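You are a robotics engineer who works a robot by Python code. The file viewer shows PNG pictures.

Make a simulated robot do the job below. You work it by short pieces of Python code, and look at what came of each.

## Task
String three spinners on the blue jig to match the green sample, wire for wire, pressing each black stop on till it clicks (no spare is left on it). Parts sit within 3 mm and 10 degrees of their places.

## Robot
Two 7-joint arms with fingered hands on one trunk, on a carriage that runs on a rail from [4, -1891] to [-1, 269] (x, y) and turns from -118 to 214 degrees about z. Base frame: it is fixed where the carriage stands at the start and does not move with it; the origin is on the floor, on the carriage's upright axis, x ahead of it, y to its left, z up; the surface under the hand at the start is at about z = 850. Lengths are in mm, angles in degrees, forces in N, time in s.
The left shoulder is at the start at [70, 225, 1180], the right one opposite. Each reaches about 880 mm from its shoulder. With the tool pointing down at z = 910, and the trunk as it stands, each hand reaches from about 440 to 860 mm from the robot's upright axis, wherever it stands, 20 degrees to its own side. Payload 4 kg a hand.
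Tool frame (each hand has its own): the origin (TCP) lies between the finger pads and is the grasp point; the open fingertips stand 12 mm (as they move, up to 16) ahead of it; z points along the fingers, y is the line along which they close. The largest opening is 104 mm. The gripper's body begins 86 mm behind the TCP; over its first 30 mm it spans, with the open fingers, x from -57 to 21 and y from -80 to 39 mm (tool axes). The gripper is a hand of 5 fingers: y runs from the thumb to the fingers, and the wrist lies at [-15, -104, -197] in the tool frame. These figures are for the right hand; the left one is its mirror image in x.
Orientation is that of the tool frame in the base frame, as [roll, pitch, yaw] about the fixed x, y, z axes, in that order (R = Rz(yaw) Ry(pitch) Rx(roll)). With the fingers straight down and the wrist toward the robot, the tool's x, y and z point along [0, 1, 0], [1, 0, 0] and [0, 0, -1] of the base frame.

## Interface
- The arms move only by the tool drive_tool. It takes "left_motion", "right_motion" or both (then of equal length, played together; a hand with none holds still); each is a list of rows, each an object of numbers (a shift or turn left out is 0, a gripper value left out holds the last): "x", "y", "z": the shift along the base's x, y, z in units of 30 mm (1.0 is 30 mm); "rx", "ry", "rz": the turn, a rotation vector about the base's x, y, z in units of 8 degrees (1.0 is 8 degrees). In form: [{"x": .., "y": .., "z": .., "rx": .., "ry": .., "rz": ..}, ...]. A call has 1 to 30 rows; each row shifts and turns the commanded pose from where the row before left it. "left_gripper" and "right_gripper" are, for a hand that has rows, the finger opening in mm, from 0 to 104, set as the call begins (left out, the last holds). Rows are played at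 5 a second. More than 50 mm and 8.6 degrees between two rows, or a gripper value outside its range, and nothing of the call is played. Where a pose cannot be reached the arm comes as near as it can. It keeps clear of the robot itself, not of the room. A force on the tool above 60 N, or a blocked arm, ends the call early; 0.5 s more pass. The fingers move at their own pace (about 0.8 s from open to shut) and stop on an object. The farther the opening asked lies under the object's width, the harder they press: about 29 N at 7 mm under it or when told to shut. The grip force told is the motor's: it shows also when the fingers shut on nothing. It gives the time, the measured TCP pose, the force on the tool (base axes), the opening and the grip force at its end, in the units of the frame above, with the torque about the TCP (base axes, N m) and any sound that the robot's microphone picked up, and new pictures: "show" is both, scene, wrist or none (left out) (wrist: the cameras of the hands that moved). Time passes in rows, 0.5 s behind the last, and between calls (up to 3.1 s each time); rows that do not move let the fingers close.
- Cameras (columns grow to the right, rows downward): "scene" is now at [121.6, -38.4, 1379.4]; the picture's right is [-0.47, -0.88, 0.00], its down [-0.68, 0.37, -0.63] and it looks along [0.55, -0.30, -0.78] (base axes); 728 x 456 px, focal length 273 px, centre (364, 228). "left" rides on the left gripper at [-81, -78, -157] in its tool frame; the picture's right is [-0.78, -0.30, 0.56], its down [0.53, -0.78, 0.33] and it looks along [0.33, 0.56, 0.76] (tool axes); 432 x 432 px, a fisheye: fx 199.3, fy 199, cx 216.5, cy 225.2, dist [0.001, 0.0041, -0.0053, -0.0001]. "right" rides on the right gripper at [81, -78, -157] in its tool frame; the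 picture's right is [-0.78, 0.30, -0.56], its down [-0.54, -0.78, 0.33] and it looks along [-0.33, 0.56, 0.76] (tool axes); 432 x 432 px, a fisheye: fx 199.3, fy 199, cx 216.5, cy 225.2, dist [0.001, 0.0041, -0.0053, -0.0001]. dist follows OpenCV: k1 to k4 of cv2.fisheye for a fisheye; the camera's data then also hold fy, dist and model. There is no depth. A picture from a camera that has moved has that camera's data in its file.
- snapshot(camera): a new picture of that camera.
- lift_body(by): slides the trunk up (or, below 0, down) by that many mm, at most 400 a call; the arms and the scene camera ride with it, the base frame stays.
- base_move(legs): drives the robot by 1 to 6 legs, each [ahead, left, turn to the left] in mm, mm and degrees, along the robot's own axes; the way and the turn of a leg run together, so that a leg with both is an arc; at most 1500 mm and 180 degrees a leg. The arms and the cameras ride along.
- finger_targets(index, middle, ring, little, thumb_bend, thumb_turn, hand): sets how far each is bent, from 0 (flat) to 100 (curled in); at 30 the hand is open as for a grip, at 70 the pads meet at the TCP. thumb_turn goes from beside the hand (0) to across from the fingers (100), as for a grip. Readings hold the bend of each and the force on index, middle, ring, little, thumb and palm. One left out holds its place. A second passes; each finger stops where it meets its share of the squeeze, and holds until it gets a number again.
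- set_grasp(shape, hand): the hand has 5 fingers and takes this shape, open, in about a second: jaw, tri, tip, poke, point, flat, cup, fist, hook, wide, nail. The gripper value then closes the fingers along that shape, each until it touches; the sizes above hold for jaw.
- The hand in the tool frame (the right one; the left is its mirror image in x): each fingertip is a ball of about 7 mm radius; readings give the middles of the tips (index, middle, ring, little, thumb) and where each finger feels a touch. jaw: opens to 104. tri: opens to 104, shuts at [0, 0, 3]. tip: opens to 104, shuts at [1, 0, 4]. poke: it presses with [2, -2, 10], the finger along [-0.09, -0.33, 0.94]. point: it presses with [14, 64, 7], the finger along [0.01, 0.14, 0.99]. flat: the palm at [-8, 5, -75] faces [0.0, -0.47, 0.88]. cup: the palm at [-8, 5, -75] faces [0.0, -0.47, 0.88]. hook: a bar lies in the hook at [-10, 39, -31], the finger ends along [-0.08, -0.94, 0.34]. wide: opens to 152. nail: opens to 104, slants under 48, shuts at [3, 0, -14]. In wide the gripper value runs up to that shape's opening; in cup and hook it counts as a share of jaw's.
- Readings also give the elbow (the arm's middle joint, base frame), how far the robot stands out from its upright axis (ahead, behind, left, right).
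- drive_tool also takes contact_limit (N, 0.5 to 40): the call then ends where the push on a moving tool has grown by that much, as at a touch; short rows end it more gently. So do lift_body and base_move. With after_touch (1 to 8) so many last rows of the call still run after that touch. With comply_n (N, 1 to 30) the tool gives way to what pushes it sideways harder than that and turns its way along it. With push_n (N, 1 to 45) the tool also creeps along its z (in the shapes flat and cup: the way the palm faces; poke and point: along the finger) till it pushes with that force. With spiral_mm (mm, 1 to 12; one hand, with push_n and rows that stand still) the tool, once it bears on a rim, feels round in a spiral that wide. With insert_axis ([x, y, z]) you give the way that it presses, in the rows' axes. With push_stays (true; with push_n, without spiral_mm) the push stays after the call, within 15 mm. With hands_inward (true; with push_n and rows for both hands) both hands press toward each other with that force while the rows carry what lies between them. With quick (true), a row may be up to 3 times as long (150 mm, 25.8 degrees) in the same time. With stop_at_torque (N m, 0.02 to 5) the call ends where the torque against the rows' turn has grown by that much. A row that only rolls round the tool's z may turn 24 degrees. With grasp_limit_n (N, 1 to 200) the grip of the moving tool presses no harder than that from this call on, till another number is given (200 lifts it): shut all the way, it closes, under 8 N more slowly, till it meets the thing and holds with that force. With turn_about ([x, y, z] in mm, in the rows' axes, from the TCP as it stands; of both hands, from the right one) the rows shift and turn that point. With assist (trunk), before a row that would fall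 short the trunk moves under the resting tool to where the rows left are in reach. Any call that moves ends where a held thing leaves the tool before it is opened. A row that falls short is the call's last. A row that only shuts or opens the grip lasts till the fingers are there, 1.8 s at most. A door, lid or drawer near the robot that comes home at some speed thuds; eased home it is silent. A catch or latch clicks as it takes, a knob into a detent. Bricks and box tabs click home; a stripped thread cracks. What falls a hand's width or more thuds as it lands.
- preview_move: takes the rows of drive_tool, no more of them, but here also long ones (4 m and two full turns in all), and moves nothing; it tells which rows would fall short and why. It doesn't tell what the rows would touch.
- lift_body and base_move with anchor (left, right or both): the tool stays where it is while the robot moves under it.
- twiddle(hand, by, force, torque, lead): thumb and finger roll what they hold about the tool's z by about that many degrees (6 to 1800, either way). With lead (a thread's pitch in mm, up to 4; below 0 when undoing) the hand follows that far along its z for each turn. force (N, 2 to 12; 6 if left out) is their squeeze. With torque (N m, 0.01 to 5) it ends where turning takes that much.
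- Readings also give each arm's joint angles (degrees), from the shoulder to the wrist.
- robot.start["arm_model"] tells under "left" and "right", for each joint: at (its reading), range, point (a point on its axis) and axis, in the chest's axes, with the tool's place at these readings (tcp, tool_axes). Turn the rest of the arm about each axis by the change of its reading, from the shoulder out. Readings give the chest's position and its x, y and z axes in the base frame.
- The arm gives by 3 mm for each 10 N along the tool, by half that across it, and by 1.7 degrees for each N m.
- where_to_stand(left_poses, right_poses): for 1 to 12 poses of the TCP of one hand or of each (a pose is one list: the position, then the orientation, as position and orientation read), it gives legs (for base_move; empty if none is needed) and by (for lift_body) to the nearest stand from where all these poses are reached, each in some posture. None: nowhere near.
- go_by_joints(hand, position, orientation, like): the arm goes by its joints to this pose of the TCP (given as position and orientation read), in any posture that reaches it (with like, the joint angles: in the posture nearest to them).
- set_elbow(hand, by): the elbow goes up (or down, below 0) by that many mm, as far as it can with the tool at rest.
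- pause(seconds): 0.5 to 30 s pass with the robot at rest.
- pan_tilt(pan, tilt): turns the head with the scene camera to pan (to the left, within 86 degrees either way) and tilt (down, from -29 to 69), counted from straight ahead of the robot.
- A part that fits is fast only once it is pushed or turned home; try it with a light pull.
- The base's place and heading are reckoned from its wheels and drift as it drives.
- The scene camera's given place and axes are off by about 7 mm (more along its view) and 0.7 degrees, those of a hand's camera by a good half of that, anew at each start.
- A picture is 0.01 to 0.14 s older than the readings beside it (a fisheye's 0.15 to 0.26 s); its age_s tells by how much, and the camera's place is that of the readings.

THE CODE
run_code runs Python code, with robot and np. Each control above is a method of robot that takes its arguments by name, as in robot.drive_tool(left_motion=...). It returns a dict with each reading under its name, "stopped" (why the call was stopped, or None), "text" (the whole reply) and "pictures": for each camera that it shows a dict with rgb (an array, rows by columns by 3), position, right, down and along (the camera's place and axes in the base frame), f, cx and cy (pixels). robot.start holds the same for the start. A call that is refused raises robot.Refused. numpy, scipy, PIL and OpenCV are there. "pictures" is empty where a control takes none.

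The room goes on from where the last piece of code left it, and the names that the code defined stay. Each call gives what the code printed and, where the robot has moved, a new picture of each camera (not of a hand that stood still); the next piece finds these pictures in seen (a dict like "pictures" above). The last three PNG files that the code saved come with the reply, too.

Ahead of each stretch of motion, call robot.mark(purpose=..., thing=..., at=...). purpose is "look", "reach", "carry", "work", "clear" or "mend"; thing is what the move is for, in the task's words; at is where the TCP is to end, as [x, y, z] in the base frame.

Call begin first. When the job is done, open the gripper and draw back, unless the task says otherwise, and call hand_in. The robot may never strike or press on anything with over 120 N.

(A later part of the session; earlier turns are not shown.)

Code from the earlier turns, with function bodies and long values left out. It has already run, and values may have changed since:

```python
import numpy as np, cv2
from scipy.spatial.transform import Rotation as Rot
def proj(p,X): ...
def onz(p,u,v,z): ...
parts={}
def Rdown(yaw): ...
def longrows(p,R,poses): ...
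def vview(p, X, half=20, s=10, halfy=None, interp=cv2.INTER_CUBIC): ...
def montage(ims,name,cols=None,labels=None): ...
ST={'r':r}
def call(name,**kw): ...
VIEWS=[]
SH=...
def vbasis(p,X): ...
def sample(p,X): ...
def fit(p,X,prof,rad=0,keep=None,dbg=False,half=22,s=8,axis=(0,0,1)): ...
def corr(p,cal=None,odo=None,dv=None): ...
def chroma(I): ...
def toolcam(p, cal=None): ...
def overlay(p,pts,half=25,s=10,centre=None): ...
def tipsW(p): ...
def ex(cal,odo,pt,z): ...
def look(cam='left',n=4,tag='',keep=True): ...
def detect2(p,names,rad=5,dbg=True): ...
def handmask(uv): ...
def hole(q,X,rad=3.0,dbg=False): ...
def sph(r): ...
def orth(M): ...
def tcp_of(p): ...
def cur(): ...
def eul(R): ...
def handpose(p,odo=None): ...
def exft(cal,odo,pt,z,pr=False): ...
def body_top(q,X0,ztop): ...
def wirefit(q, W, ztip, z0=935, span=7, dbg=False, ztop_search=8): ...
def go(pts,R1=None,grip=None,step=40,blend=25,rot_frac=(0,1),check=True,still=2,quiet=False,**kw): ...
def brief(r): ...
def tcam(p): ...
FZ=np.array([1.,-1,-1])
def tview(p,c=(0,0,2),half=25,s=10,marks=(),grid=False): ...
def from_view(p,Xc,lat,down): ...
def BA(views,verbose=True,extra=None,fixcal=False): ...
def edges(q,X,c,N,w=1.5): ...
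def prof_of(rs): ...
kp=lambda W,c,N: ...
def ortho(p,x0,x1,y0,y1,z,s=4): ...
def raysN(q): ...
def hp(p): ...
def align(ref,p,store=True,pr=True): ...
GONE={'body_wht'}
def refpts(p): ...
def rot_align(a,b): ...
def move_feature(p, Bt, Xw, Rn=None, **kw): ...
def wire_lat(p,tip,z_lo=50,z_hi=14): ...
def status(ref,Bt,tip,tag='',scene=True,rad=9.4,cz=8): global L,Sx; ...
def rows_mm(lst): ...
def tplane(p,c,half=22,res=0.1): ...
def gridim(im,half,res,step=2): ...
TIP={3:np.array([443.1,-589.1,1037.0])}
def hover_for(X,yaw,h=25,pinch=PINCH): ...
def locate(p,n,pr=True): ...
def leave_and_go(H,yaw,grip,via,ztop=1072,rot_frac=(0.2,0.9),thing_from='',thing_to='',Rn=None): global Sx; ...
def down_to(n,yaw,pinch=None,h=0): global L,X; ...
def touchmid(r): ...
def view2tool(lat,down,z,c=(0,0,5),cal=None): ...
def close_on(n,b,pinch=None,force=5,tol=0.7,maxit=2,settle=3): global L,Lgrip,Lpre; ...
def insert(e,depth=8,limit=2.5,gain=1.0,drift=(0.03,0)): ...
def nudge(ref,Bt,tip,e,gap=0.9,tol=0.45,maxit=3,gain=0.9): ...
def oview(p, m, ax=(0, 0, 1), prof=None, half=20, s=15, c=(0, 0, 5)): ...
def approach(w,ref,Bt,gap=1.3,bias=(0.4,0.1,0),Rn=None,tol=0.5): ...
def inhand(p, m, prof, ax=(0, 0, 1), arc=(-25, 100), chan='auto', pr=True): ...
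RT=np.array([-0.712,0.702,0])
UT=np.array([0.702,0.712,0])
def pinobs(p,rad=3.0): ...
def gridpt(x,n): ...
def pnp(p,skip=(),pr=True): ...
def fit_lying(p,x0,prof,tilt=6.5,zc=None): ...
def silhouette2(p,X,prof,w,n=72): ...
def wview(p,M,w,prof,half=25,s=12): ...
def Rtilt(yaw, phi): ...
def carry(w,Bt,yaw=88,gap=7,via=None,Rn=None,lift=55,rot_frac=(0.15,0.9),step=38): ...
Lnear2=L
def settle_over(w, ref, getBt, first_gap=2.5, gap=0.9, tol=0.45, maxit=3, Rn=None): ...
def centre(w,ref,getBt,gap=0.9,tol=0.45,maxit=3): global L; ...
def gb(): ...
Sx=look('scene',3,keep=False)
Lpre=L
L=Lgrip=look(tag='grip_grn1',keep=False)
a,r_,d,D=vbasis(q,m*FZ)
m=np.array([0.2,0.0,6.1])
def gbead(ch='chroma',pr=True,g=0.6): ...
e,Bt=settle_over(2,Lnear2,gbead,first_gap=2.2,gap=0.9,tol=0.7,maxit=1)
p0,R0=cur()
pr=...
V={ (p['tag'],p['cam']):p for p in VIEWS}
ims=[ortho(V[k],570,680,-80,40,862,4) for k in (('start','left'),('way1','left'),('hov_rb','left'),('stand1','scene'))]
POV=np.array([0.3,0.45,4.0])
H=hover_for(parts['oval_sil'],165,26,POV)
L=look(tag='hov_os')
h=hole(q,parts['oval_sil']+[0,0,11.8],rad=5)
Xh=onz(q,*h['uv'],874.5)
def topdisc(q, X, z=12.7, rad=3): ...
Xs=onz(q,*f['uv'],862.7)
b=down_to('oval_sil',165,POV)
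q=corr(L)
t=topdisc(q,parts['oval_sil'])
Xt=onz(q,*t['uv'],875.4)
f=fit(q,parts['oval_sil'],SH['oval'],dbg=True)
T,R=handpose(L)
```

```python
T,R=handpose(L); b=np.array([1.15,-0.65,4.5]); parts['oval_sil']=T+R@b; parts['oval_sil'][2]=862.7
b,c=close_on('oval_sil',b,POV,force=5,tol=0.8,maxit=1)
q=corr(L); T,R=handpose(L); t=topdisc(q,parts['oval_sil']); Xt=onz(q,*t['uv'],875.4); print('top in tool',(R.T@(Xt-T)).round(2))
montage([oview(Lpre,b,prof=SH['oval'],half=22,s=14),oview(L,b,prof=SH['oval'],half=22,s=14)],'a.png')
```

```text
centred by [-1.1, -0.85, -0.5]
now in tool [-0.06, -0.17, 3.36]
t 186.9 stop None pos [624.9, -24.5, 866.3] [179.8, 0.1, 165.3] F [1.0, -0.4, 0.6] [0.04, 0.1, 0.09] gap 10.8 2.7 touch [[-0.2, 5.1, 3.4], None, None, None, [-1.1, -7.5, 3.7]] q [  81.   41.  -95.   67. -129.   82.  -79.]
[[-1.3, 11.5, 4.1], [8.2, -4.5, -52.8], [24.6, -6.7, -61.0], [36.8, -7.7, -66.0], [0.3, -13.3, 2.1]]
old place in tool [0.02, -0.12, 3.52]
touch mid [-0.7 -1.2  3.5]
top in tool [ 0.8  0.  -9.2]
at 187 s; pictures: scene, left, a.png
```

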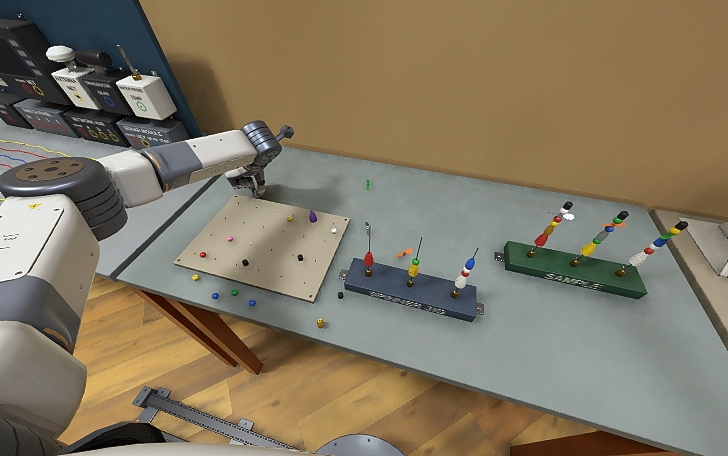

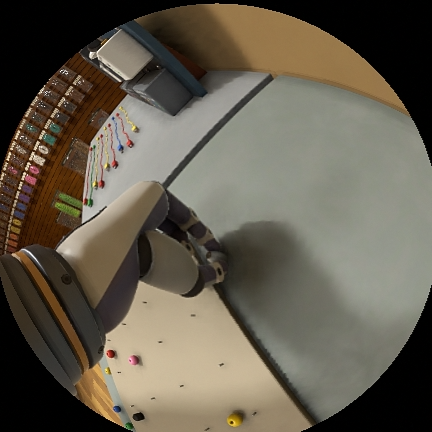

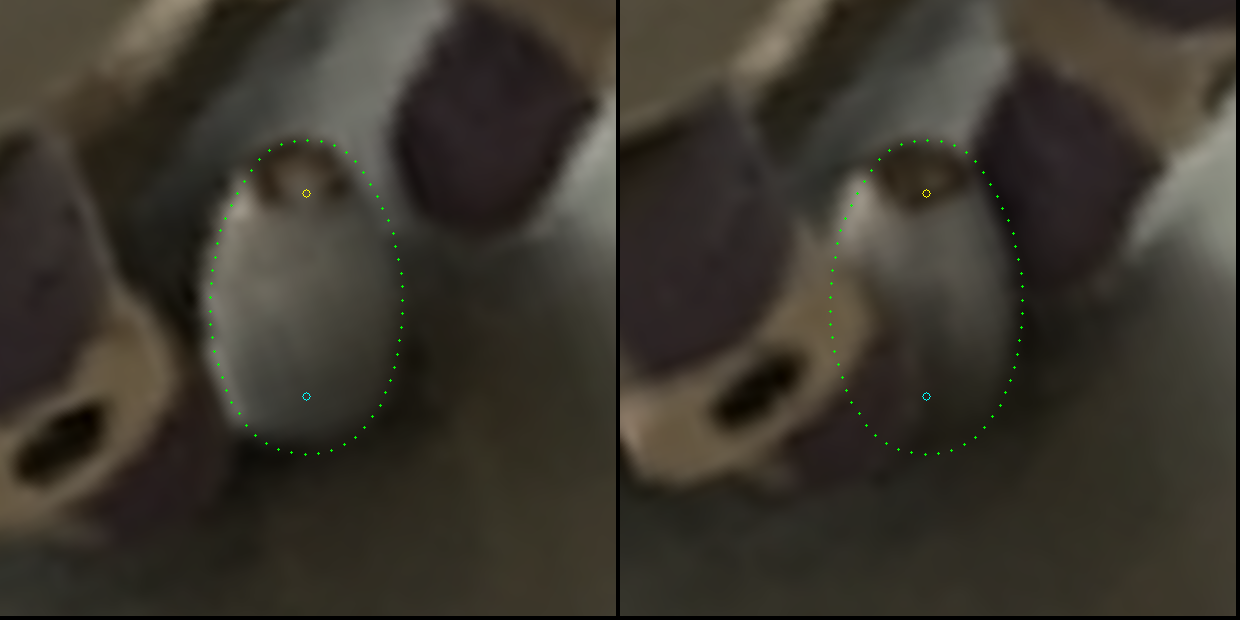

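```python
s_=robot.snapshot(camera='left'); print({k:v for k,v in s_.items() if k not in('pictures',) and ('finger' in k or 'clock' in k)})
if s_.get('left_finger_force',0)<4:
    r=call('pause',seconds=0.5); brief(r)
r=ST['r']
assert r['left_finger_force']>4 or s_.get('left_finger_force',0)>4
GONE.add('oval_sil')
m=np.array([0.6,-0.1,3.5]); Bt=m+[0,0,12.7]
L=look(keep=False); Lg2=L; q=tcam(L); t=topdisc(q,m*FZ); a,r_,d,D=vbasis(q,(m-[0,0,12.7])*FZ); print('top',((t['X']-(m-[0,0,12.7])*FZ)@r_).round(2),((t['X']-(m-[0,0,12.7])*FZ)@d).round(2))
robot.mark(purpose='carry',thing='silver oval to wire 2',at=[441.8,-499.4,1060])
r=carry(2,Bt,88,gap=7,via=[(520,-300,1092),(455,-450,1092)],lift=60)
L=look(keep=False); s=inhand(L,m,SH['oval'],arc=(-10,100)); q=tcam(L); t=topdisc(q,m*FZ);print('top',((t['X']-(m-[0,0,12.7])*FZ)@r_).round(2),((t['X']-(m-[0,0,12.7])*FZ)@d).round(2))
e=status(Lnear2,Bt,TIP[2],scene=False)
montage([oview(Lg2,m,prof=SH['oval'],half=22,s=14),oview(L,m,prof=SH['oval'],half=22,s=14)],'a.png')
```

```text
{}
t 187.4 stop None pos [625.0, -24.5, 866.4] [179.7, 0.0, 165.1] F [0.7, 0.0, 0.5] [-0.27, 0.11, -0.08] gap 10.7 2.8 touch [[-0.8, 4.6, 4.1], None, None, None, [-0.7, -7.2, 3.8]] q [  81.   41.  -95.   67. -129.   82.  -79.]
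Traceback (most recent call last):
  File "code122", line 5, in <module>
    assert r['left_finger_force']>4 or s_.get('left_finger_force',0)>4
           ^^^^^^^^^^^^^^^^^^^^^^^^^^^^^^^^^^^^^^^^^^^^^^^^^^^^^^^^^^^
AssertionError
at 187 s; pictures: scene
```

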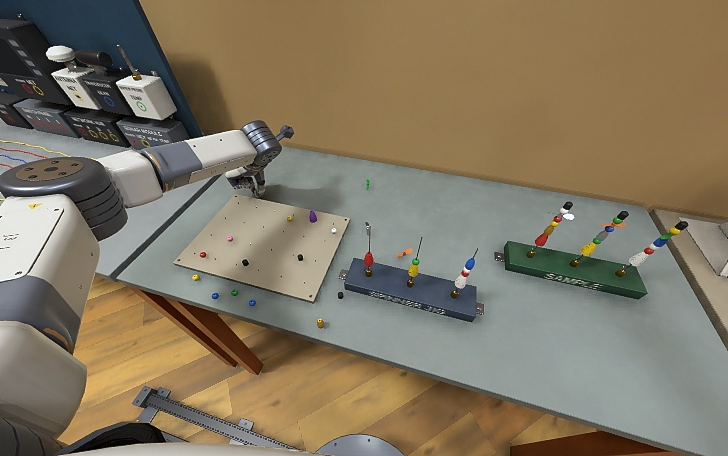

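```python
print(r['left_finger forces'],r['left_bend'],r['left_fingertips'])
r=call('drive_tool',left_motion=rows_mm([(0,0,0)]*2),left_gripper=0,grasp_limit_n=5.5); brief(r); print(r['left_finger forces'],r['left_bend'],r['left_fingertips'])
m=np.array([0.6,-0.1,3.5]); L=look(keep=False)
montage([oview(Lgrip,m,prof=SH['oval'],half=22,s=14),oview(L,m,prof=SH['oval'],half=22,s=14)],'a.png')
```

```text
[2.8, 0.0, 0.1, 0.1, 2.7, 0.0] [67.0, 97.0, 99.0, 100.0, 65.0, 100.0] [[-1.3, 11.5, 4.1], [8.2, -4.5, -52.8], [24.5, -5.2, -60.6], [36.4, -6.9, -67.1], [0.3, -13.3, 2.1]]
t 187.9 stop None pos [625.0, -24.4, 866.4] [179.7, 0.0, 165.2] F [0.1, 0.2, 0.8] [0.16, -0.19, 0.37] gap 10.7 3.0 touch [[0.6, 5.8, 3.9], None, None, None, [-1.4, -6.8, 3.8]] q [  81.   41.  -95.   67. -129.   82.  -79.]
[2.8, 0.0, 0.0, 0.0, 2.7, 0.0] [67.0, 97.0, 99.0, 100.0, 65.0, 100.0] [[-1.3, 11.5, 4.1], [8.2, -4.5, -52.8], [24.5, -5.2, -60.6], [36.4, -6.9, -67.1], [0.3, -13.3, 2.1]]
at 188 s; pictures: scene, a.png
```

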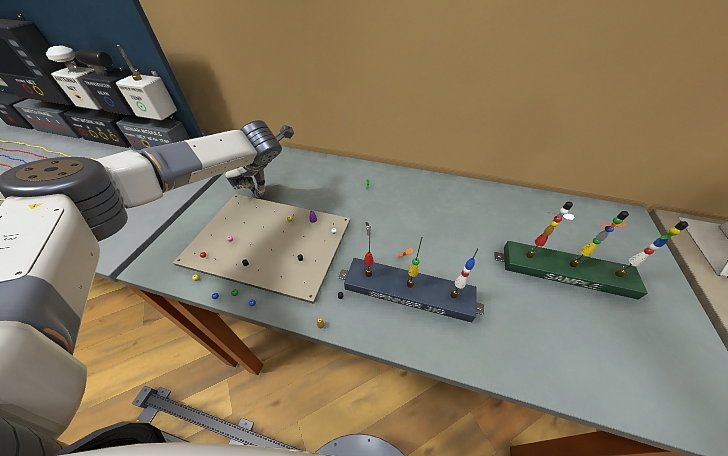

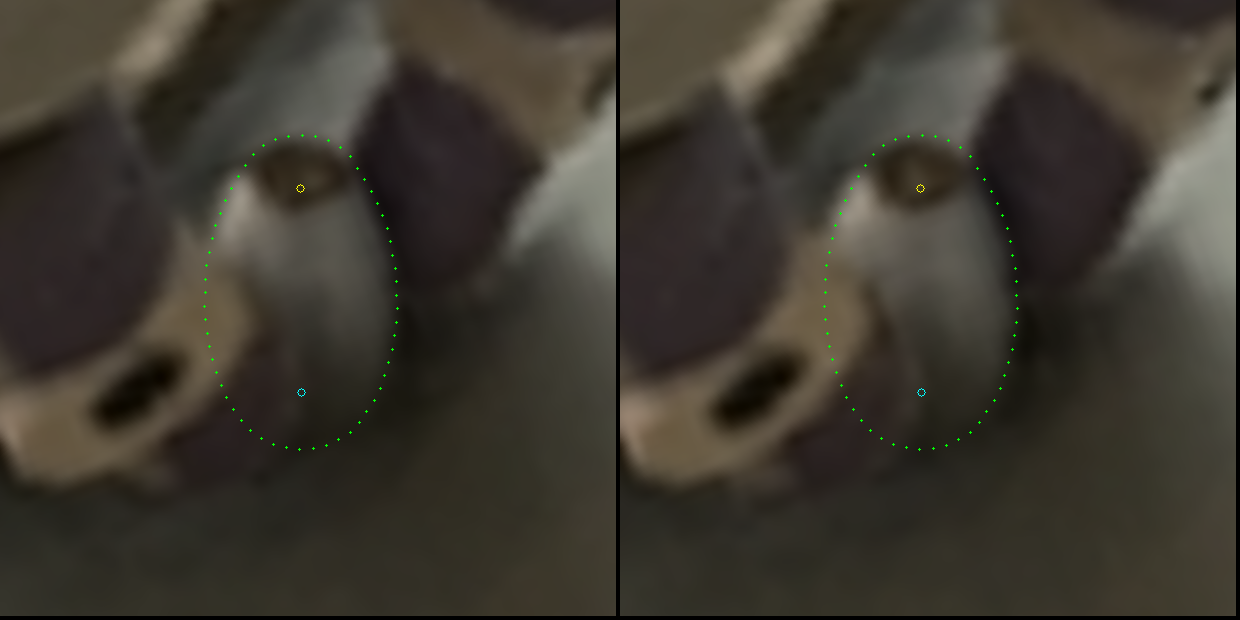

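```python
GONE.add('oval_sil')
m=np.array([0.5,-0.2,3.5]); Bt=m+[0,0,12.7]
Lg2=L
def topoff(L):
    q=tcam(L); t=topdisc(q,m*FZ); X0=(m-[0,0,12.7])*FZ; a,r_,d,D=vbasis(q,X0); return np.array([(t['X']-X0)@r_,(t['X']-X0)@d])
print('top',topoff(L))
robot.mark(purpose='carry',thing='silver oval to wire 2',at=[441.8,-499.4,1060])
r=call('drive_tool',left_motion=rows_mm([(0.3,0,4),(0.3,0,8),(0,0,10)])); brief(r); print(r['left_finger forces'],r['left_fingertips'])
L=look(keep=False); print('top',topoff(L))
montage([oview(Lg2,m,prof=SH['oval'],half=22,s=14),oview(L,m,prof=SH['oval'],half=22,s=14)],'a.png')
```

```text
top [-0.3 -0.4]
t 188.9 stop None pos [624.7, -24.9, 887.1] [180.0, 0.0, 165.1] F [-0.3, -0.9, -0.4] None gap 10.7 3.1 touch [[0.4, 5.5, 3.1], None, None, None, [-1.2, -7.5, 3.6]] q [  83.   42.  -95.   68. -128.   84.  -80.]
[2.6, 0.1, 0.0, 0.0, 2.6, 0.1] [[-1.3, 11.5, 4.1], [8.2, -4.5, -52.8], [24.5, -5.2, -60.6], [36.4, -6.9, -67.1], [0.3, -13.3, 2.1]]
top [-1.6 -1.3]
at 189 s; pictures: scene, left, a.png
```

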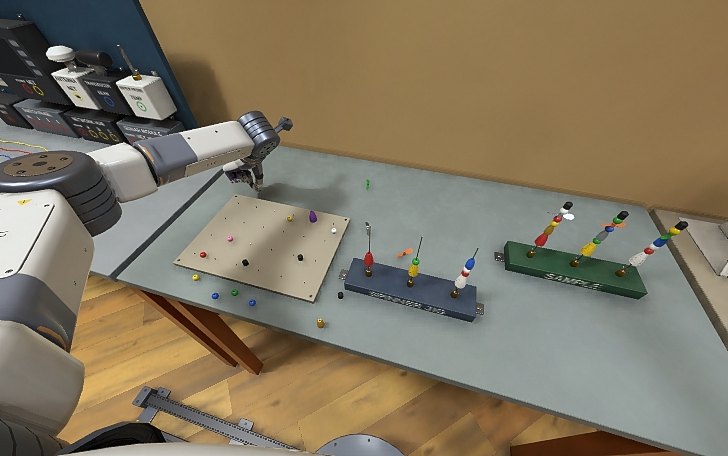

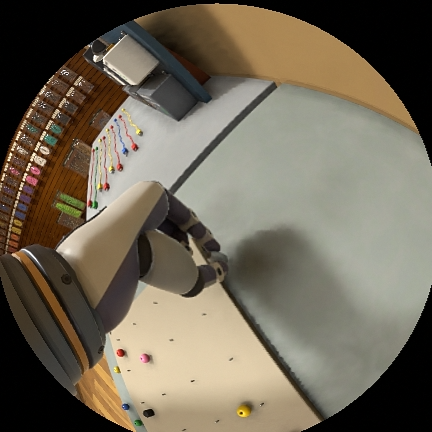

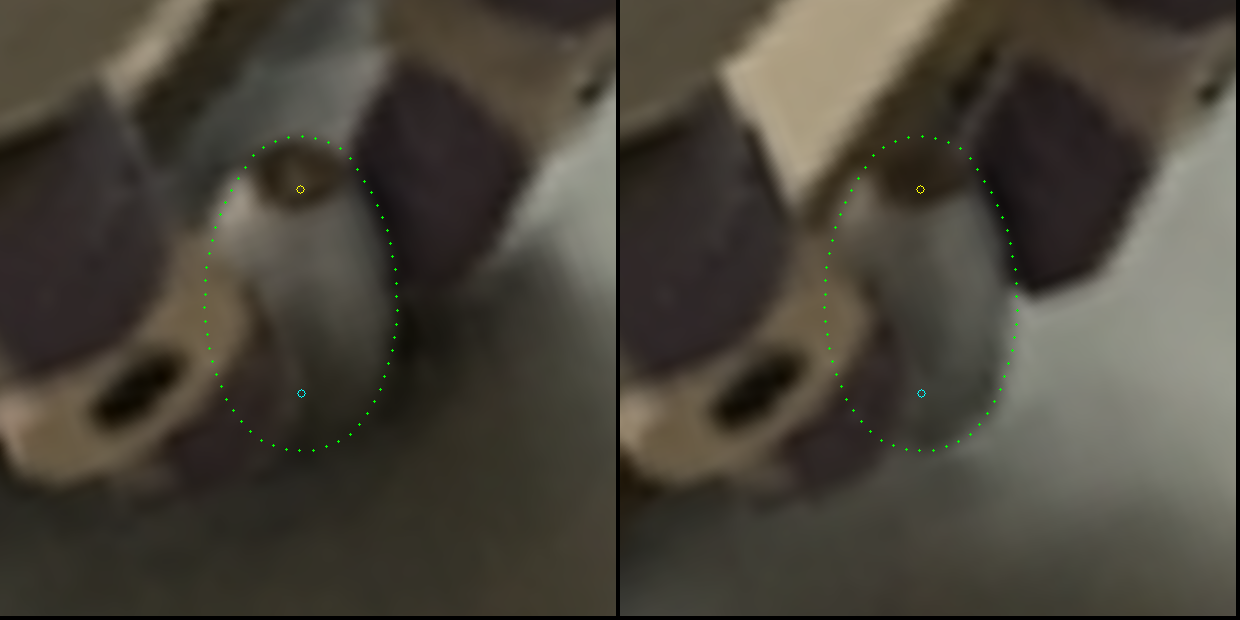

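```python
r=carry(2,Bt,88,gap=7,via=[(520,-300,1092),(455,-450,1092)],lift=35,rot_frac=(0.05,0.85),step=34); print(r['left_fingertips'])
L=look(keep=False); s=inhand(L,m,SH['oval'],arc=(-10,100)); print('top',topoff(L))
e=status(Lnear2,Bt,TIP[2],scene=False)
montage([oview(Lg2,m,prof=SH['oval'],half=22,s=14),oview(L,m,prof=SH['oval'],half=22,s=14)],'a.png')
```

```text
t 193.6 stop None pos [441.3, -498.0, 1062.7] [-179.8, -0.1, 87.8] F [0.2, -0.4, -0.6] [0.17, -0.24, -0.67] gap 6.6 3.2 touch [[-1.1, 5.0, 4.7], None, None, None, [-1.0, -5.6, 3.5]] q [ 101.   17.  -85.  120. -113.   94.  -87.]
[[-0.5, 10.0, 3.8], [8.2, -4.5, -52.8], [24.5, -5.2, -60.6], [36.4, -6.9, -67.1], [-0.5, -11.9, 2.2]]
in-hand shift lat -0.36 down 1.48 rms 0.56
top [-0.8  0.9]
align 18008 cc 0.89 [-0.42 -0.44  0.61  0.05 -0.02 -0.03] sd [0.04 0.06 0.04 0.01 0.01 0.01]
hole-tip (world) [-1.77, 1.1, 9.06] eul [-179.8   -0.    87.9]
at 194 s; pictures: scene, left, b.png, a.png
```

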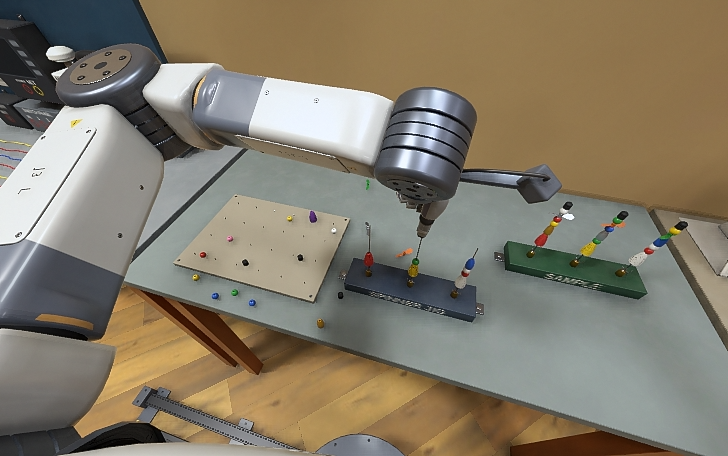

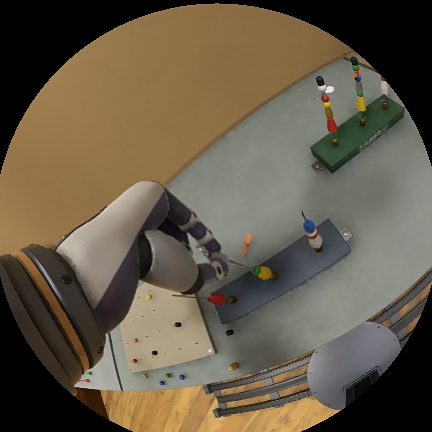

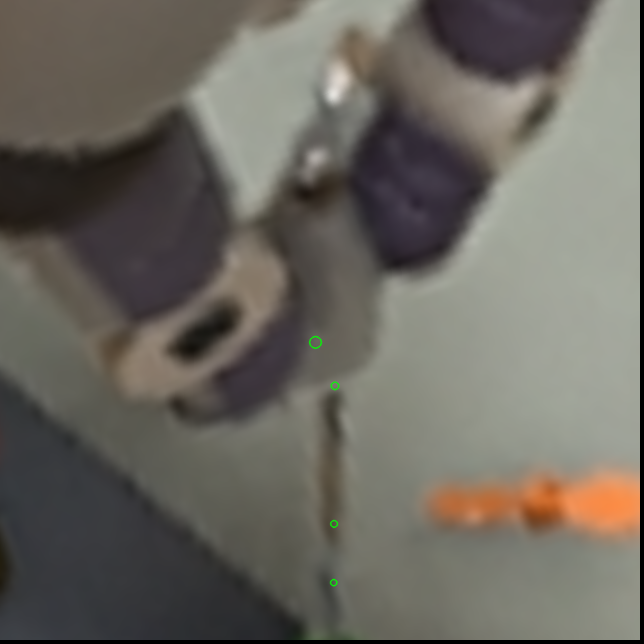

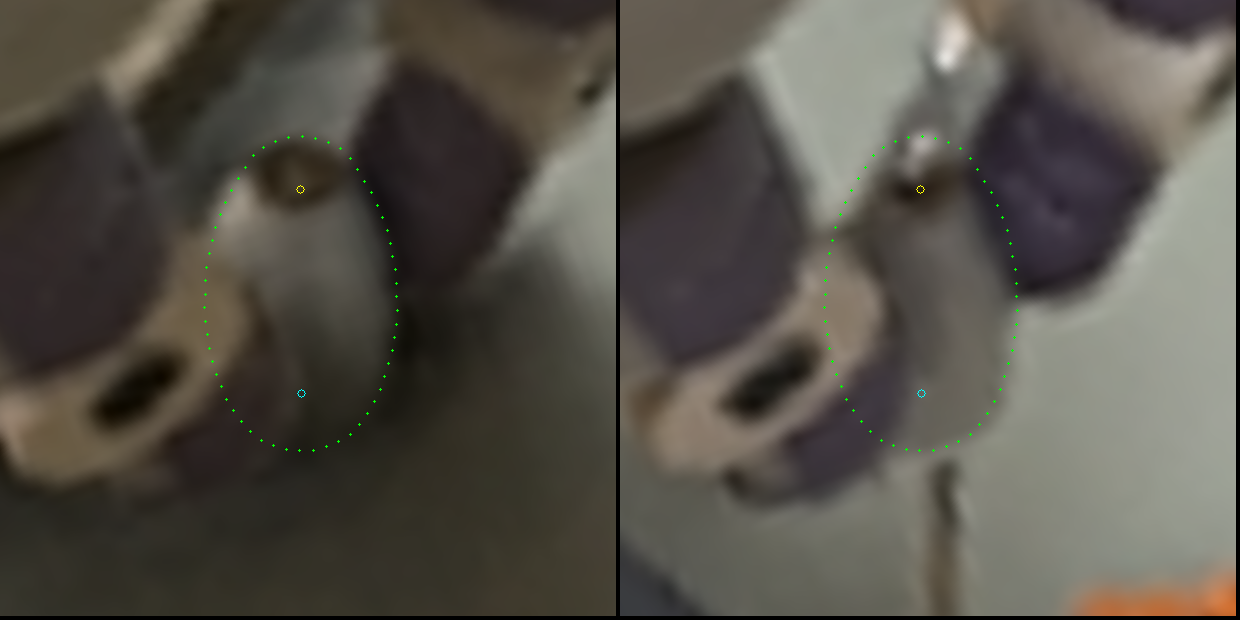

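```python
L=look(keep=False,n=8); align(Lnear2,L)
def enh(im,lo=None,hi=None):
    f=im.astype(float); lo=np.percentile(f,2) if lo is None else lo; hi=np.percentile(f,98) if hi is None else hi
    return np.clip((f-lo)/(hi-lo)*255,0,255).astype(np.uint8)
for arc in((-10,60),(-10,75),(10,80)): s=inhand(L,m,SH['oval'],arc=arc)
q=tcam(L); im=vview(q,np.array([0,0,5.])*FZ,22,14)
m2=m+0.25*RT-0.6/0.81*UT
montage([enh(im,60,170),enh(oview(L,m2,prof=SH['oval'],half=22,s=14),60,170)],'a.png')
```

```text
align 18008 cc 0.89 [-0.42 -0.44  0.61  0.05 -0.02 -0.03] sd [0.04 0.06 0.04 0.01 0.01 0.01]
in-hand shift lat -0.34 down 1.20 rms 0.32
in-hand shift lat -0.34 down 1.36 rms 0.39
in-hand shift lat 0.16 down 0.29 rms 0.29
at 194 s; pictures: a.png
```

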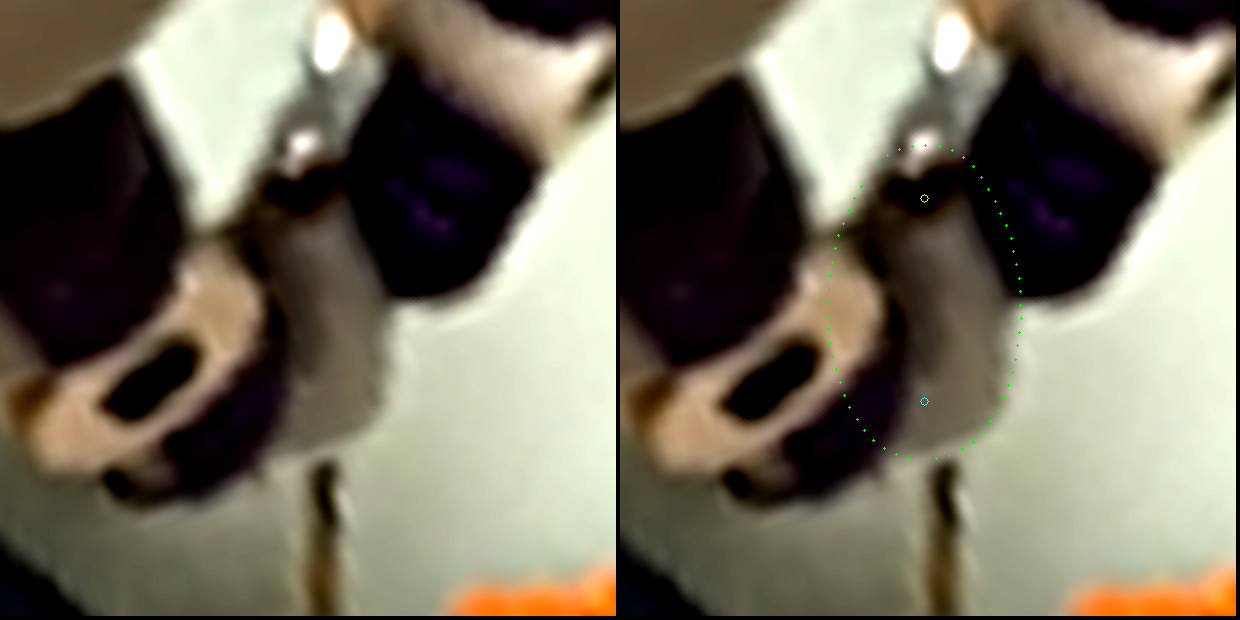

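```python
Bo=m+[0,0,13.1]-0.05*RT-0.25/0.81*UT
def gov():
    s=inhand(L,m,SH['oval'],arc=(10,80),pr=False); print('  in hand',s.round(2).tolist(),ST['r']['left_fingertips'][0],ST['r']['left_fingertips'][4]); return Bo
e,Bt=settle_over(2,Lnear2,gov,first_gap=2.4,gap=0.9,tol=0.7,maxit=1)
montage([enh(oview(L,Bo-[0,0,12.7],prof=SH['oval'],half=22,s=14),40,190)],'b.png')
```

```text
in hand [0.16, 0.29] [-0.5, 10.0, 3.8] [-0.5, -11.9, 2.2]
shift [2.04, -0.93, -6.26]
t 194.5 stop None pos [443.7, -500.1, 1055.0] [-179.8, -0.1, 87.8] F [0.0, 0.6, -0.5] [0.18, 0.06, -0.13] gap 6.6 3.3 touch [[-0.5, 4.6, 5.6], None, None, None, [-1.1, -6.1, 3.5]] q [ 101.   17.  -86.  120. -114.   94.  -87.]
  in hand [0.33, -0.05] [-0.5, 10.0, 3.8] [-0.5, -11.9, 2.2]
hole-tip [-0.19, 0.07, 0.95]
at 195 s; pictures: scene, left, a.png, b.png
```

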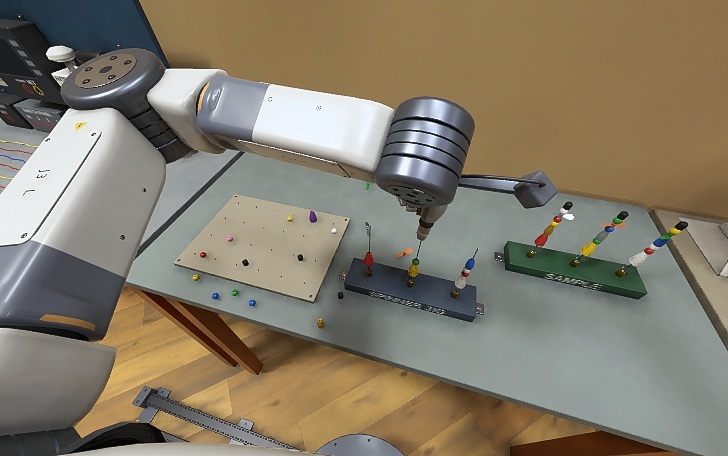

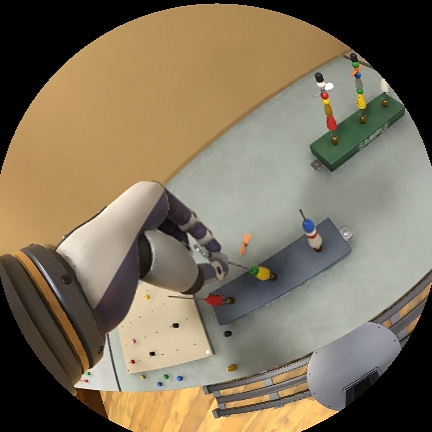

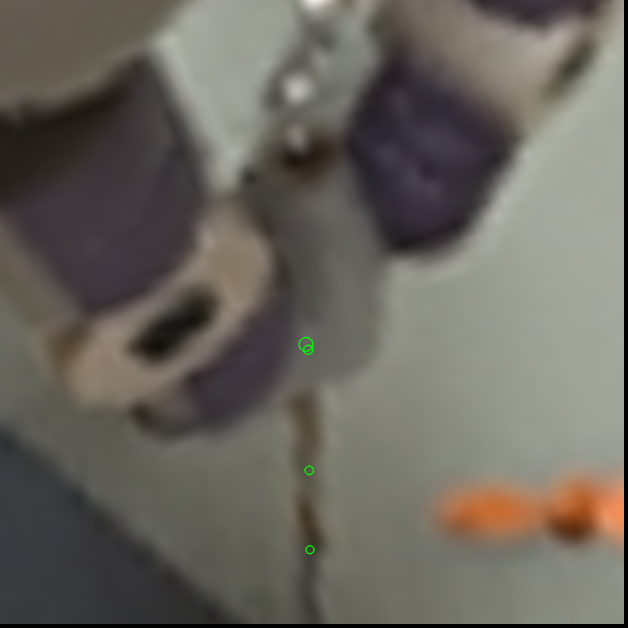

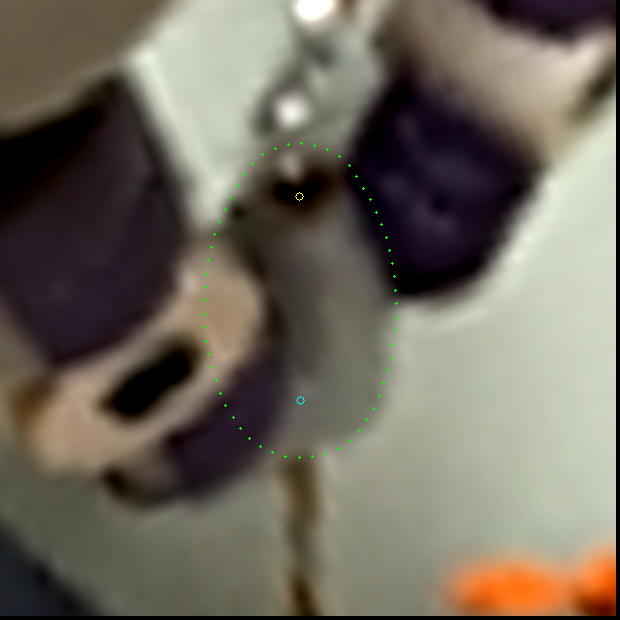

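```python
robot.mark(purpose='work',thing='thread silver oval on wire 2',at=[441.8,-499.4,1019])
L0=L
r=insert(e,depth=5,limit=2,gain=0.0,drift=(0.0,0))
L=look(keep=False); align(Lnear2,L); T,R=handpose(L); print('hole-tip',T+R@Bt-TIP[2]); gov()
montage([enh(oview(x,Bo-[0,0,12.7],prof=SH['oval'],half=22,s=14),40,190) for x in (L0,L)],'b.png')
```

```text
t 196.3 stop None pos [443.2, -499.4, 1050.0] [-179.8, -0.1, 87.8] F [0.1, -0.3, 0.0] None gap 8.3 3.0 touch [[-1.2, 5.5, 5.3], None, None, None, [-1.0, -6.4, 3.5]] q [ 100.   17.  -86.  120. -115.   93.  -87.]
align 17817 cc 0.73 [-0.39 -1.49  2.08  0.04  0.02  0.01] sd [0.05 0.07 0.05 0.01 0.01 0.01]
hole-tip [ 0.6 -0.9 -3.6]
  in hand [-0.25, 0.78] [-0.5, 10.0, 3.8] [-1.1, -12.1, 3.8]
at 196 s; pictures: scene, left, b.png
```

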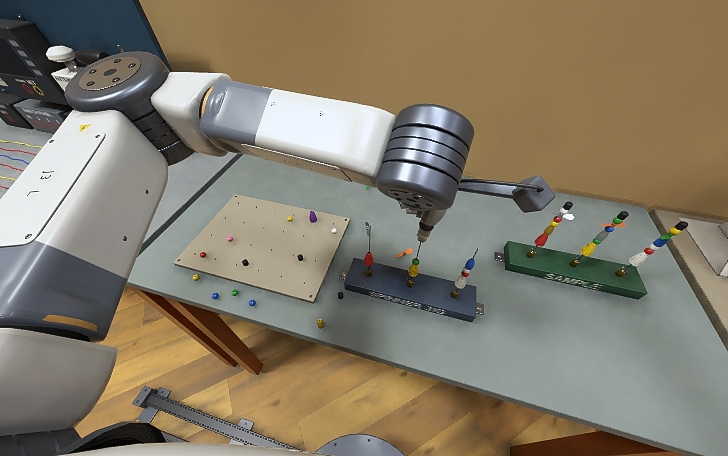

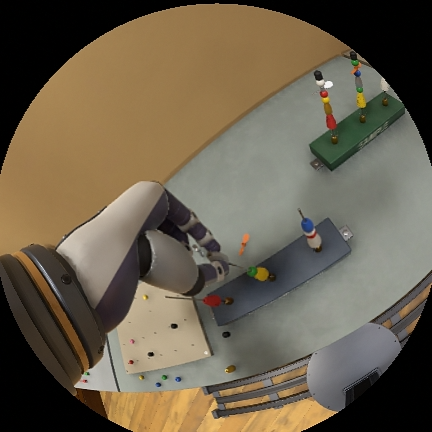

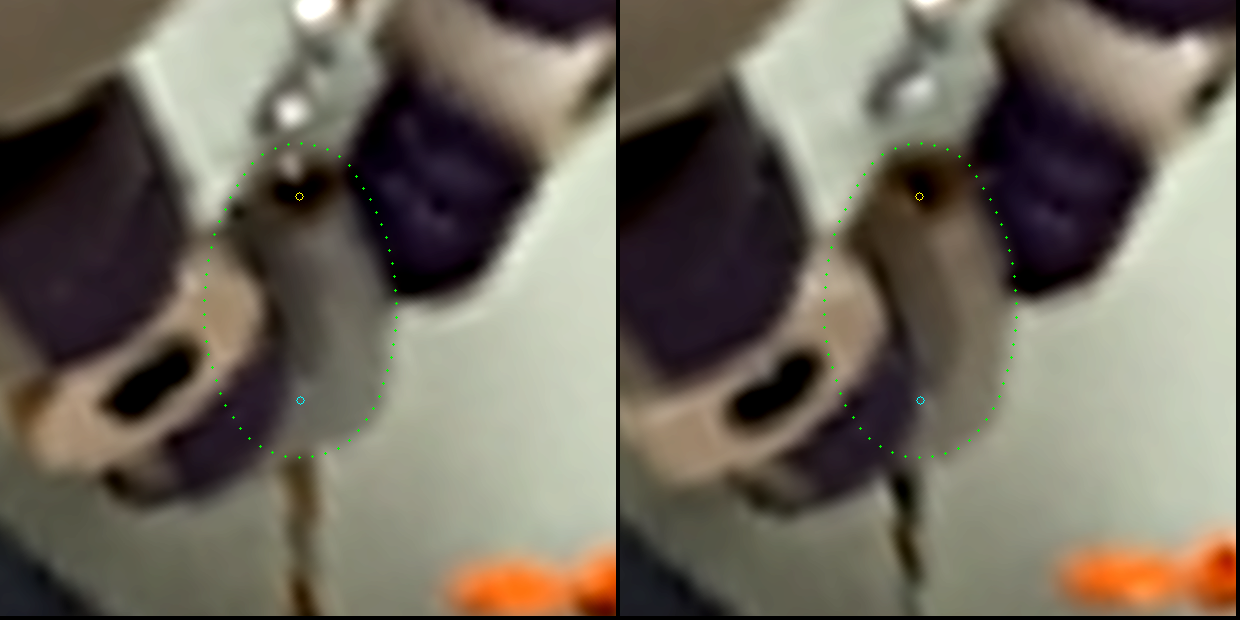

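```python
r=call('drive_tool',left_motion=rows_mm([(-0.4,0.6,-2),(0,0,-3),(0,0,-4)]+[(0.05,0,-5)]*4+[(0,0,-2),(0,0,0)]),contact_limit=2.5); brief(r)
e2=status(Lnear2,Bt,TIP[2],scene=False)
```

```text
t 198.5 stop None pos [443.0, -499.1, 1018.3] [-179.8, -0.1, 87.8] F [-1.8, -1.5, 1.1] None gap 6.1 2.9 touch [[-0.2, 5.3, 5.3], None, None, None, [-0.2, -7.4, 4.0]] q [  97.   17.  -90.  121. -119.   92.  -85.]
align 16946 cc 0.85 [-0.07 -1.18 -0.74  0.02  0.   -0.04] sd [0.04 0.07 0.05 0.01 0.01 0.01]
hole-tip (world) [-0.13, -0.94, -35.92] eul [-179.8   -0.    87.9]
at 199 s; pictures: scene, left, b.png
```

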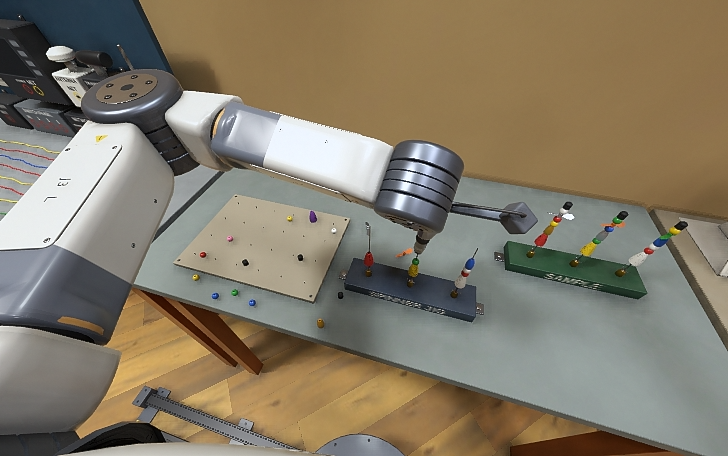

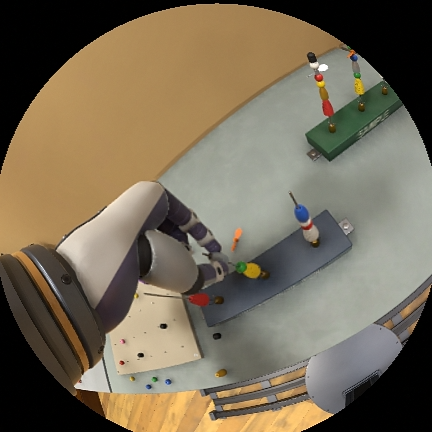

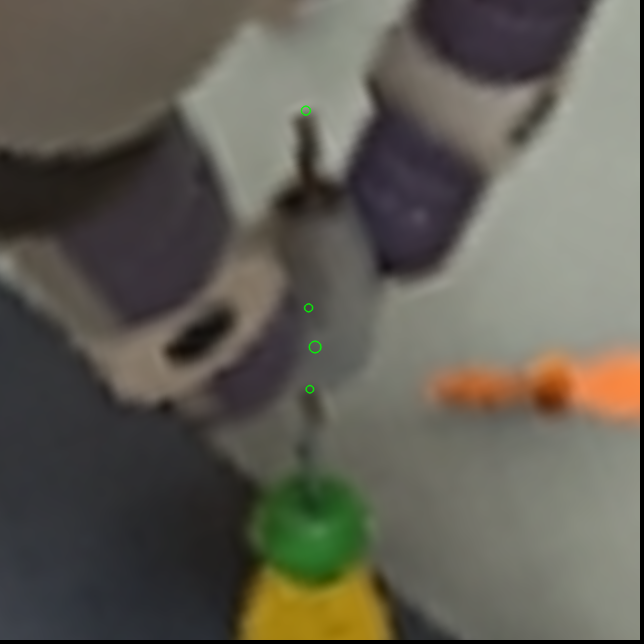

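```python
p0,R0=cur()
def tripnow(X,yw,w=2,by=0,hd=0,dz=0,Rg=None,wy=88):
    # preview a round trip as if the base stood turned by hd about its axis and shifted by 'by' along y, trunk dz higher
    c=np.array([1.,-509.5,0]); Rb=Rot.from_euler('z',-hd,degrees=True).as_matrix()
    tf=lambda P,R:(c+Rb@(np.array(P,float)-c-[0,by,dz]),Rb@R)
    X=np.array(X,float); Rg=Rdown(yw) if Rg is None else Rg; W=TIP[w]
    ps=[(W+[0,0,40],Rdown(wy)),(np.r_[X[:2],1060],Rg),(X+[0,0,60],Rg),(X+[0,0,5],Rg),(X+[0,0,60],Rg),(np.r_[X[:2],1060],Rg),(W+[0,0,40],Rdown(wy)),(W+[0,0,-20],Rdown(wy))]
    p0,R0=cur()
    pr=robot.preview_move(left_motion=longrows(p0,R0,[(p0+[0,0,60],R0)]+[tf(*x) for x in ps])); return pr.get('left hand would fall short')
for n in ['blu1','blu2','grn2','yel2','red2','oval_gld','stop1','stop2','stop3','wht1','yel1','prop_org','prop_sil','prop_grn']:
    print(n,[yw for yw in (15,30,45,60,75,88,105,120,135,150,165) if not tripnow(parts[n],yw)])
```

```text
blu1 [60]
blu2 [75, 165]
grn2 [75, 165]
yel2 [88, 105, 120, 135, 150, 165]
red2 [88, 105, 120, 135, 150, 165]
oval_gld [150, 165]
stop1 [60, 75, 88, 105, 120, 135, 150, 165]
stop2 [75, 88, 105, 120, 135, 150, 165]
stop3 [30, 45, 60, 75, 88, 105, 120, 135, 150, 165]
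wht1 [60, 75, 88, 105, 120, 135, 150, 165]
yel1 [75, 88, 105, 120, 135, 150, 165]
prop_org [45, 60, 75, 88, 105, 120, 135, 150, 165]
prop_sil [60, 75, 88, 105, 120, 135, 150, 165]
prop_grn [75, 88, 105, 120, 135]
at 199 s; pictures: scene
```

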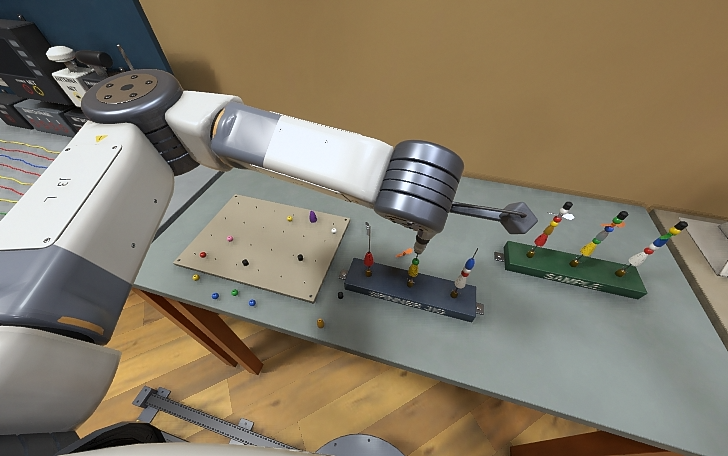

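```python
print(tripnow(parts['blu1'],88)); print(tripnow(parts['oval_gld'],88))
def trip2(X,yw,w=2,by=0,hd=0,dz=0,Rg=None,wy=88,mid=(450,-300,1080)):
    c=np.array([1.,-509.5,0]); Rb=Rot.from_euler('z',-hd,degrees=True).as_matrix()
    tf=lambda P,R:(c+Rb@(np.array(P,float)-c-[0,by,dz]),Rb@R)
    X=np.array(X,float); Rg=Rdown(yw) if Rg is None else Rg; W=TIP[w]; Rm=Rdown((yw+wy)/2)
    ps=[(W+[0,0,40],Rdown(wy)),(mid,Rm),(X+[5,0,40],Rg),(X+[0,0,5],Rg),(X+[5,0,40],Rg),(mid,Rm),(W+[0,0,40],Rdown(wy)),(W+[0,0,-20],Rdown(wy))]
    p0,R0=cur()
    pr=robot.preview_move(left_motion=longrows(p0,R0,[(p0+[0,0,60],R0)]+[tf(*x) for x in ps])); return pr.get('left hand would fall short')
for n in ['blu1','blu2','grn2','yel2','oval_gld']:
    print(n,[yw for yw in (45,60,75,88,105,120,135,150,165) if not trip2(parts[n],yw)])
print(trip2(parts['blu1'],88)); print(trip2(parts['oval_gld'],88))
```

```text
row 3, 4, 5, 6, 7, 8 (row 3: joint 4 at its end (1 is at the shoulder); short by 142.0 mm and 0.0 degrees; another posture of the arm reaches the last pose; with assist the robot looks for a place from which the rows are in reach)
row 3, 4, 5, 6, 7, 8 (row 3: joint 4 at its end (1 is at the shoulder); short by 56.0 mm and 0.0 degrees; another posture of the arm reaches the last pose; with assist the robot looks for a place from which the rows are in reach)
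blu1 [60, 165]
blu2 [75, 88, 165]
grn2 [75, 88, 150, 165]
yel2 [88, 105, 120, 135, 150, 165]
oval_gld [135, 150, 165]
row 4, 5, 6, 7 (row 4: joint 4 at its end (1 is at the shoulder); short by 111.0 mm and 0.0 degrees; another posture of the arm reaches the last pose; with assist the robot looks for a place from which the rows are in reach)
row 4, 5, 6, 7 (row 4: joint 4 at its end (1 is at the shoulder); short by 112.0 mm and 0.0 degrees; another posture of the arm reaches the last pose; with assist the robot looks for a place from which the rows are in reach)
at 199 s; pictures: scene
```

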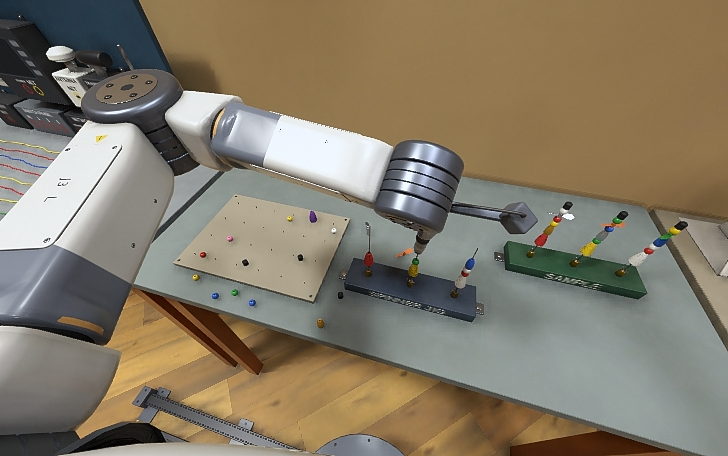

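```python
import time
t0=time.time()
def trip3(X,yw,w,st,wy=88,Rg=None):
    by,hd,dz=st; X=np.array(X,float); mid=np.r_[(X[:2]+TIP[w][:2])/2+[25,0],1080]; mid[0]=max(mid[0],450)
    return trip2(X,yw,w,by+509.5,hd-6.8,dz,wy=wy,mid=mid,Rg=Rg)
for st in [(-510,30,0),(-620,20,0),(-700,7,0),(-700,20,0),(-800,-10,0),(-800,7,0),(-900,-10,0),(-900,7,0)]:
    out={}
    for n,w,ys in [('blu1',2,(88,105,120)),('oval_gld',1,(88,105,120)),('red2',1,(105,120,135)),('prop_org',2,(150,165)),('prop_sil',1,(170,185,200)),('prop_grn',3,(150,165,180,195))]:
        out[n]=[y for y in ys if not trip3(parts[n],y,w,st)]
    print(st,out,round(time.time()-t0))
```

```text
(-510, 30, 0) {'blu1': [88, 105, 120], 'oval_gld': [88, 105, 120], 'red2': [105, 120, 135], 'prop_org': [], 'prop_sil': [], 'prop_grn': []} 19
(-620, 20, 0) {'blu1': [88, 105, 120], 'oval_gld': [88, 105, 120], 'red2': [105, 120, 135], 'prop_org': [150, 165], 'prop_sil': [170, 185, 200], 'prop_grn': []} 30
(-700, 7, 0) {'blu1': [88, 105, 120], 'oval_gld': [], 'red2': [120, 135], 'prop_org': [150, 165], 'prop_sil': [170, 185, 200], 'prop_grn': []} 44
(-700, 20, 0) {'blu1': [88, 105, 120], 'oval_gld': [88, 105, 120], 'red2': [120, 135], 'prop_org': [150, 165], 'prop_sil': [170, 185, 200], 'prop_grn': []} 56
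(-800, -10, 0) {'blu1': [120], 'oval_gld': [88, 105, 120], 'red2': [135], 'prop_org': [150, 165], 'prop_sil': [170, 185, 200], 'prop_grn': []} 74
(-800, 7, 0) {'blu1': [105, 120], 'oval_gld': [88, 105, 120], 'red2': [135], 'prop_org': [150, 165], 'prop_sil': [170, 185, 200], 'prop_grn': []} 89
(-900, -10, 0) {'blu1': [], 'oval_gld': [105, 120], 'red2': [], 'prop_org': [150, 165], 'prop_sil': [170, 185, 200], 'prop_grn': []} 108
(-900, 7, 0) {'blu1': [120], 'oval_gld': [105, 120], 'red2': [], 'prop_org': [150, 165], 'prop_sil': [170, 185, 200], 'prop_grn': []} 126
at 199 s; pictures: scene
```

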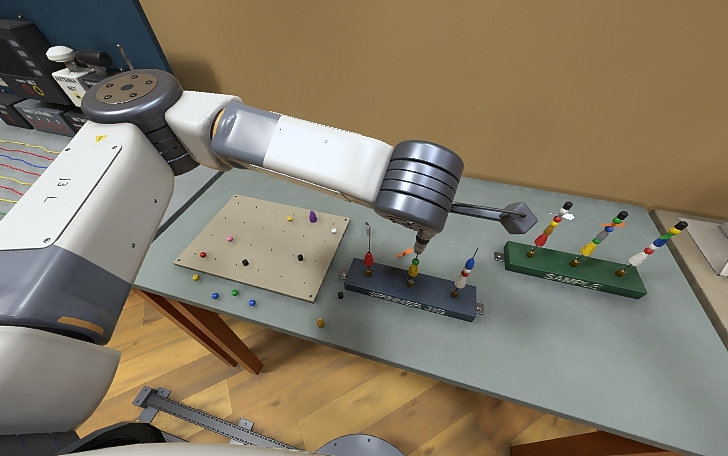

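```python
t0=time.time()
for st in [(-660,20,0),(-660,20,100)]:
    out={}
    for n,w,ys in [('blu1',2,(88,105)),('grn2',2,(88,105,120)),('yel2',1,(105,120)),('yel1',3,(88,105)),('wht1',1,(88,105)),('oval_gld',1,(88,105)),('red2',1,(105,120)),('stop1',1,(88,105)),('stop2',1,(88,105)),('stop3',2,(88,135,165)),('prop_org',2,(150,165,180)),('prop_sil',1,(185,204))]:
        out[n]=[y for y in ys if not trip3(parts[n],y,w,st)]
    print(st,out,round(time.time()-t0))
for st in [(-660,-20,0),(-800,-30,0),(-660,-40,0),(-500,-30,0),(-250,-40,0),(-250,-20,0),(-100,-30,0)]:
    print(st,[y for y in (15,30,45,165,180,195) if not trip3(parts['prop_grn'],y,3,st)])
```

```text
(-660, 20, 0) {'blu1': [88, 105], 'grn2': [88, 105, 120], 'yel2': [105, 120], 'yel1': [88, 105], 'wht1': [88, 105], 'oval_gld': [88, 105], 'red2': [105, 120], 'stop1': [88, 105], 'stop2': [88, 105], 'stop3': [88, 135, 165], 'prop_org': [150, 165, 180], 'prop_sil': [185, 204]} 16
(-660, 20, 100) {'blu1': [88, 105], 'grn2': [88, 105, 120], 'yel2': [105, 120], 'yel1': [88, 105], 'wht1': [88, 105], 'oval_gld': [88], 'red2': [105, 120], 'stop1': [88, 105], 'stop2': [88, 105], 'stop3': [88, 135, 165], 'prop_org': [150, 165, 180], 'prop_sil': [185]} 32
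(-660, -20, 0) []
(-800, -30, 0) []
(-660, -40, 0) []
(-500, -30, 0) [165, 180, 195]
(-250, -40, 0) [45, 165, 180, 195]
(-250, -20, 0) []
(-100, -30, 0) []
at 199 s; pictures: scene
```

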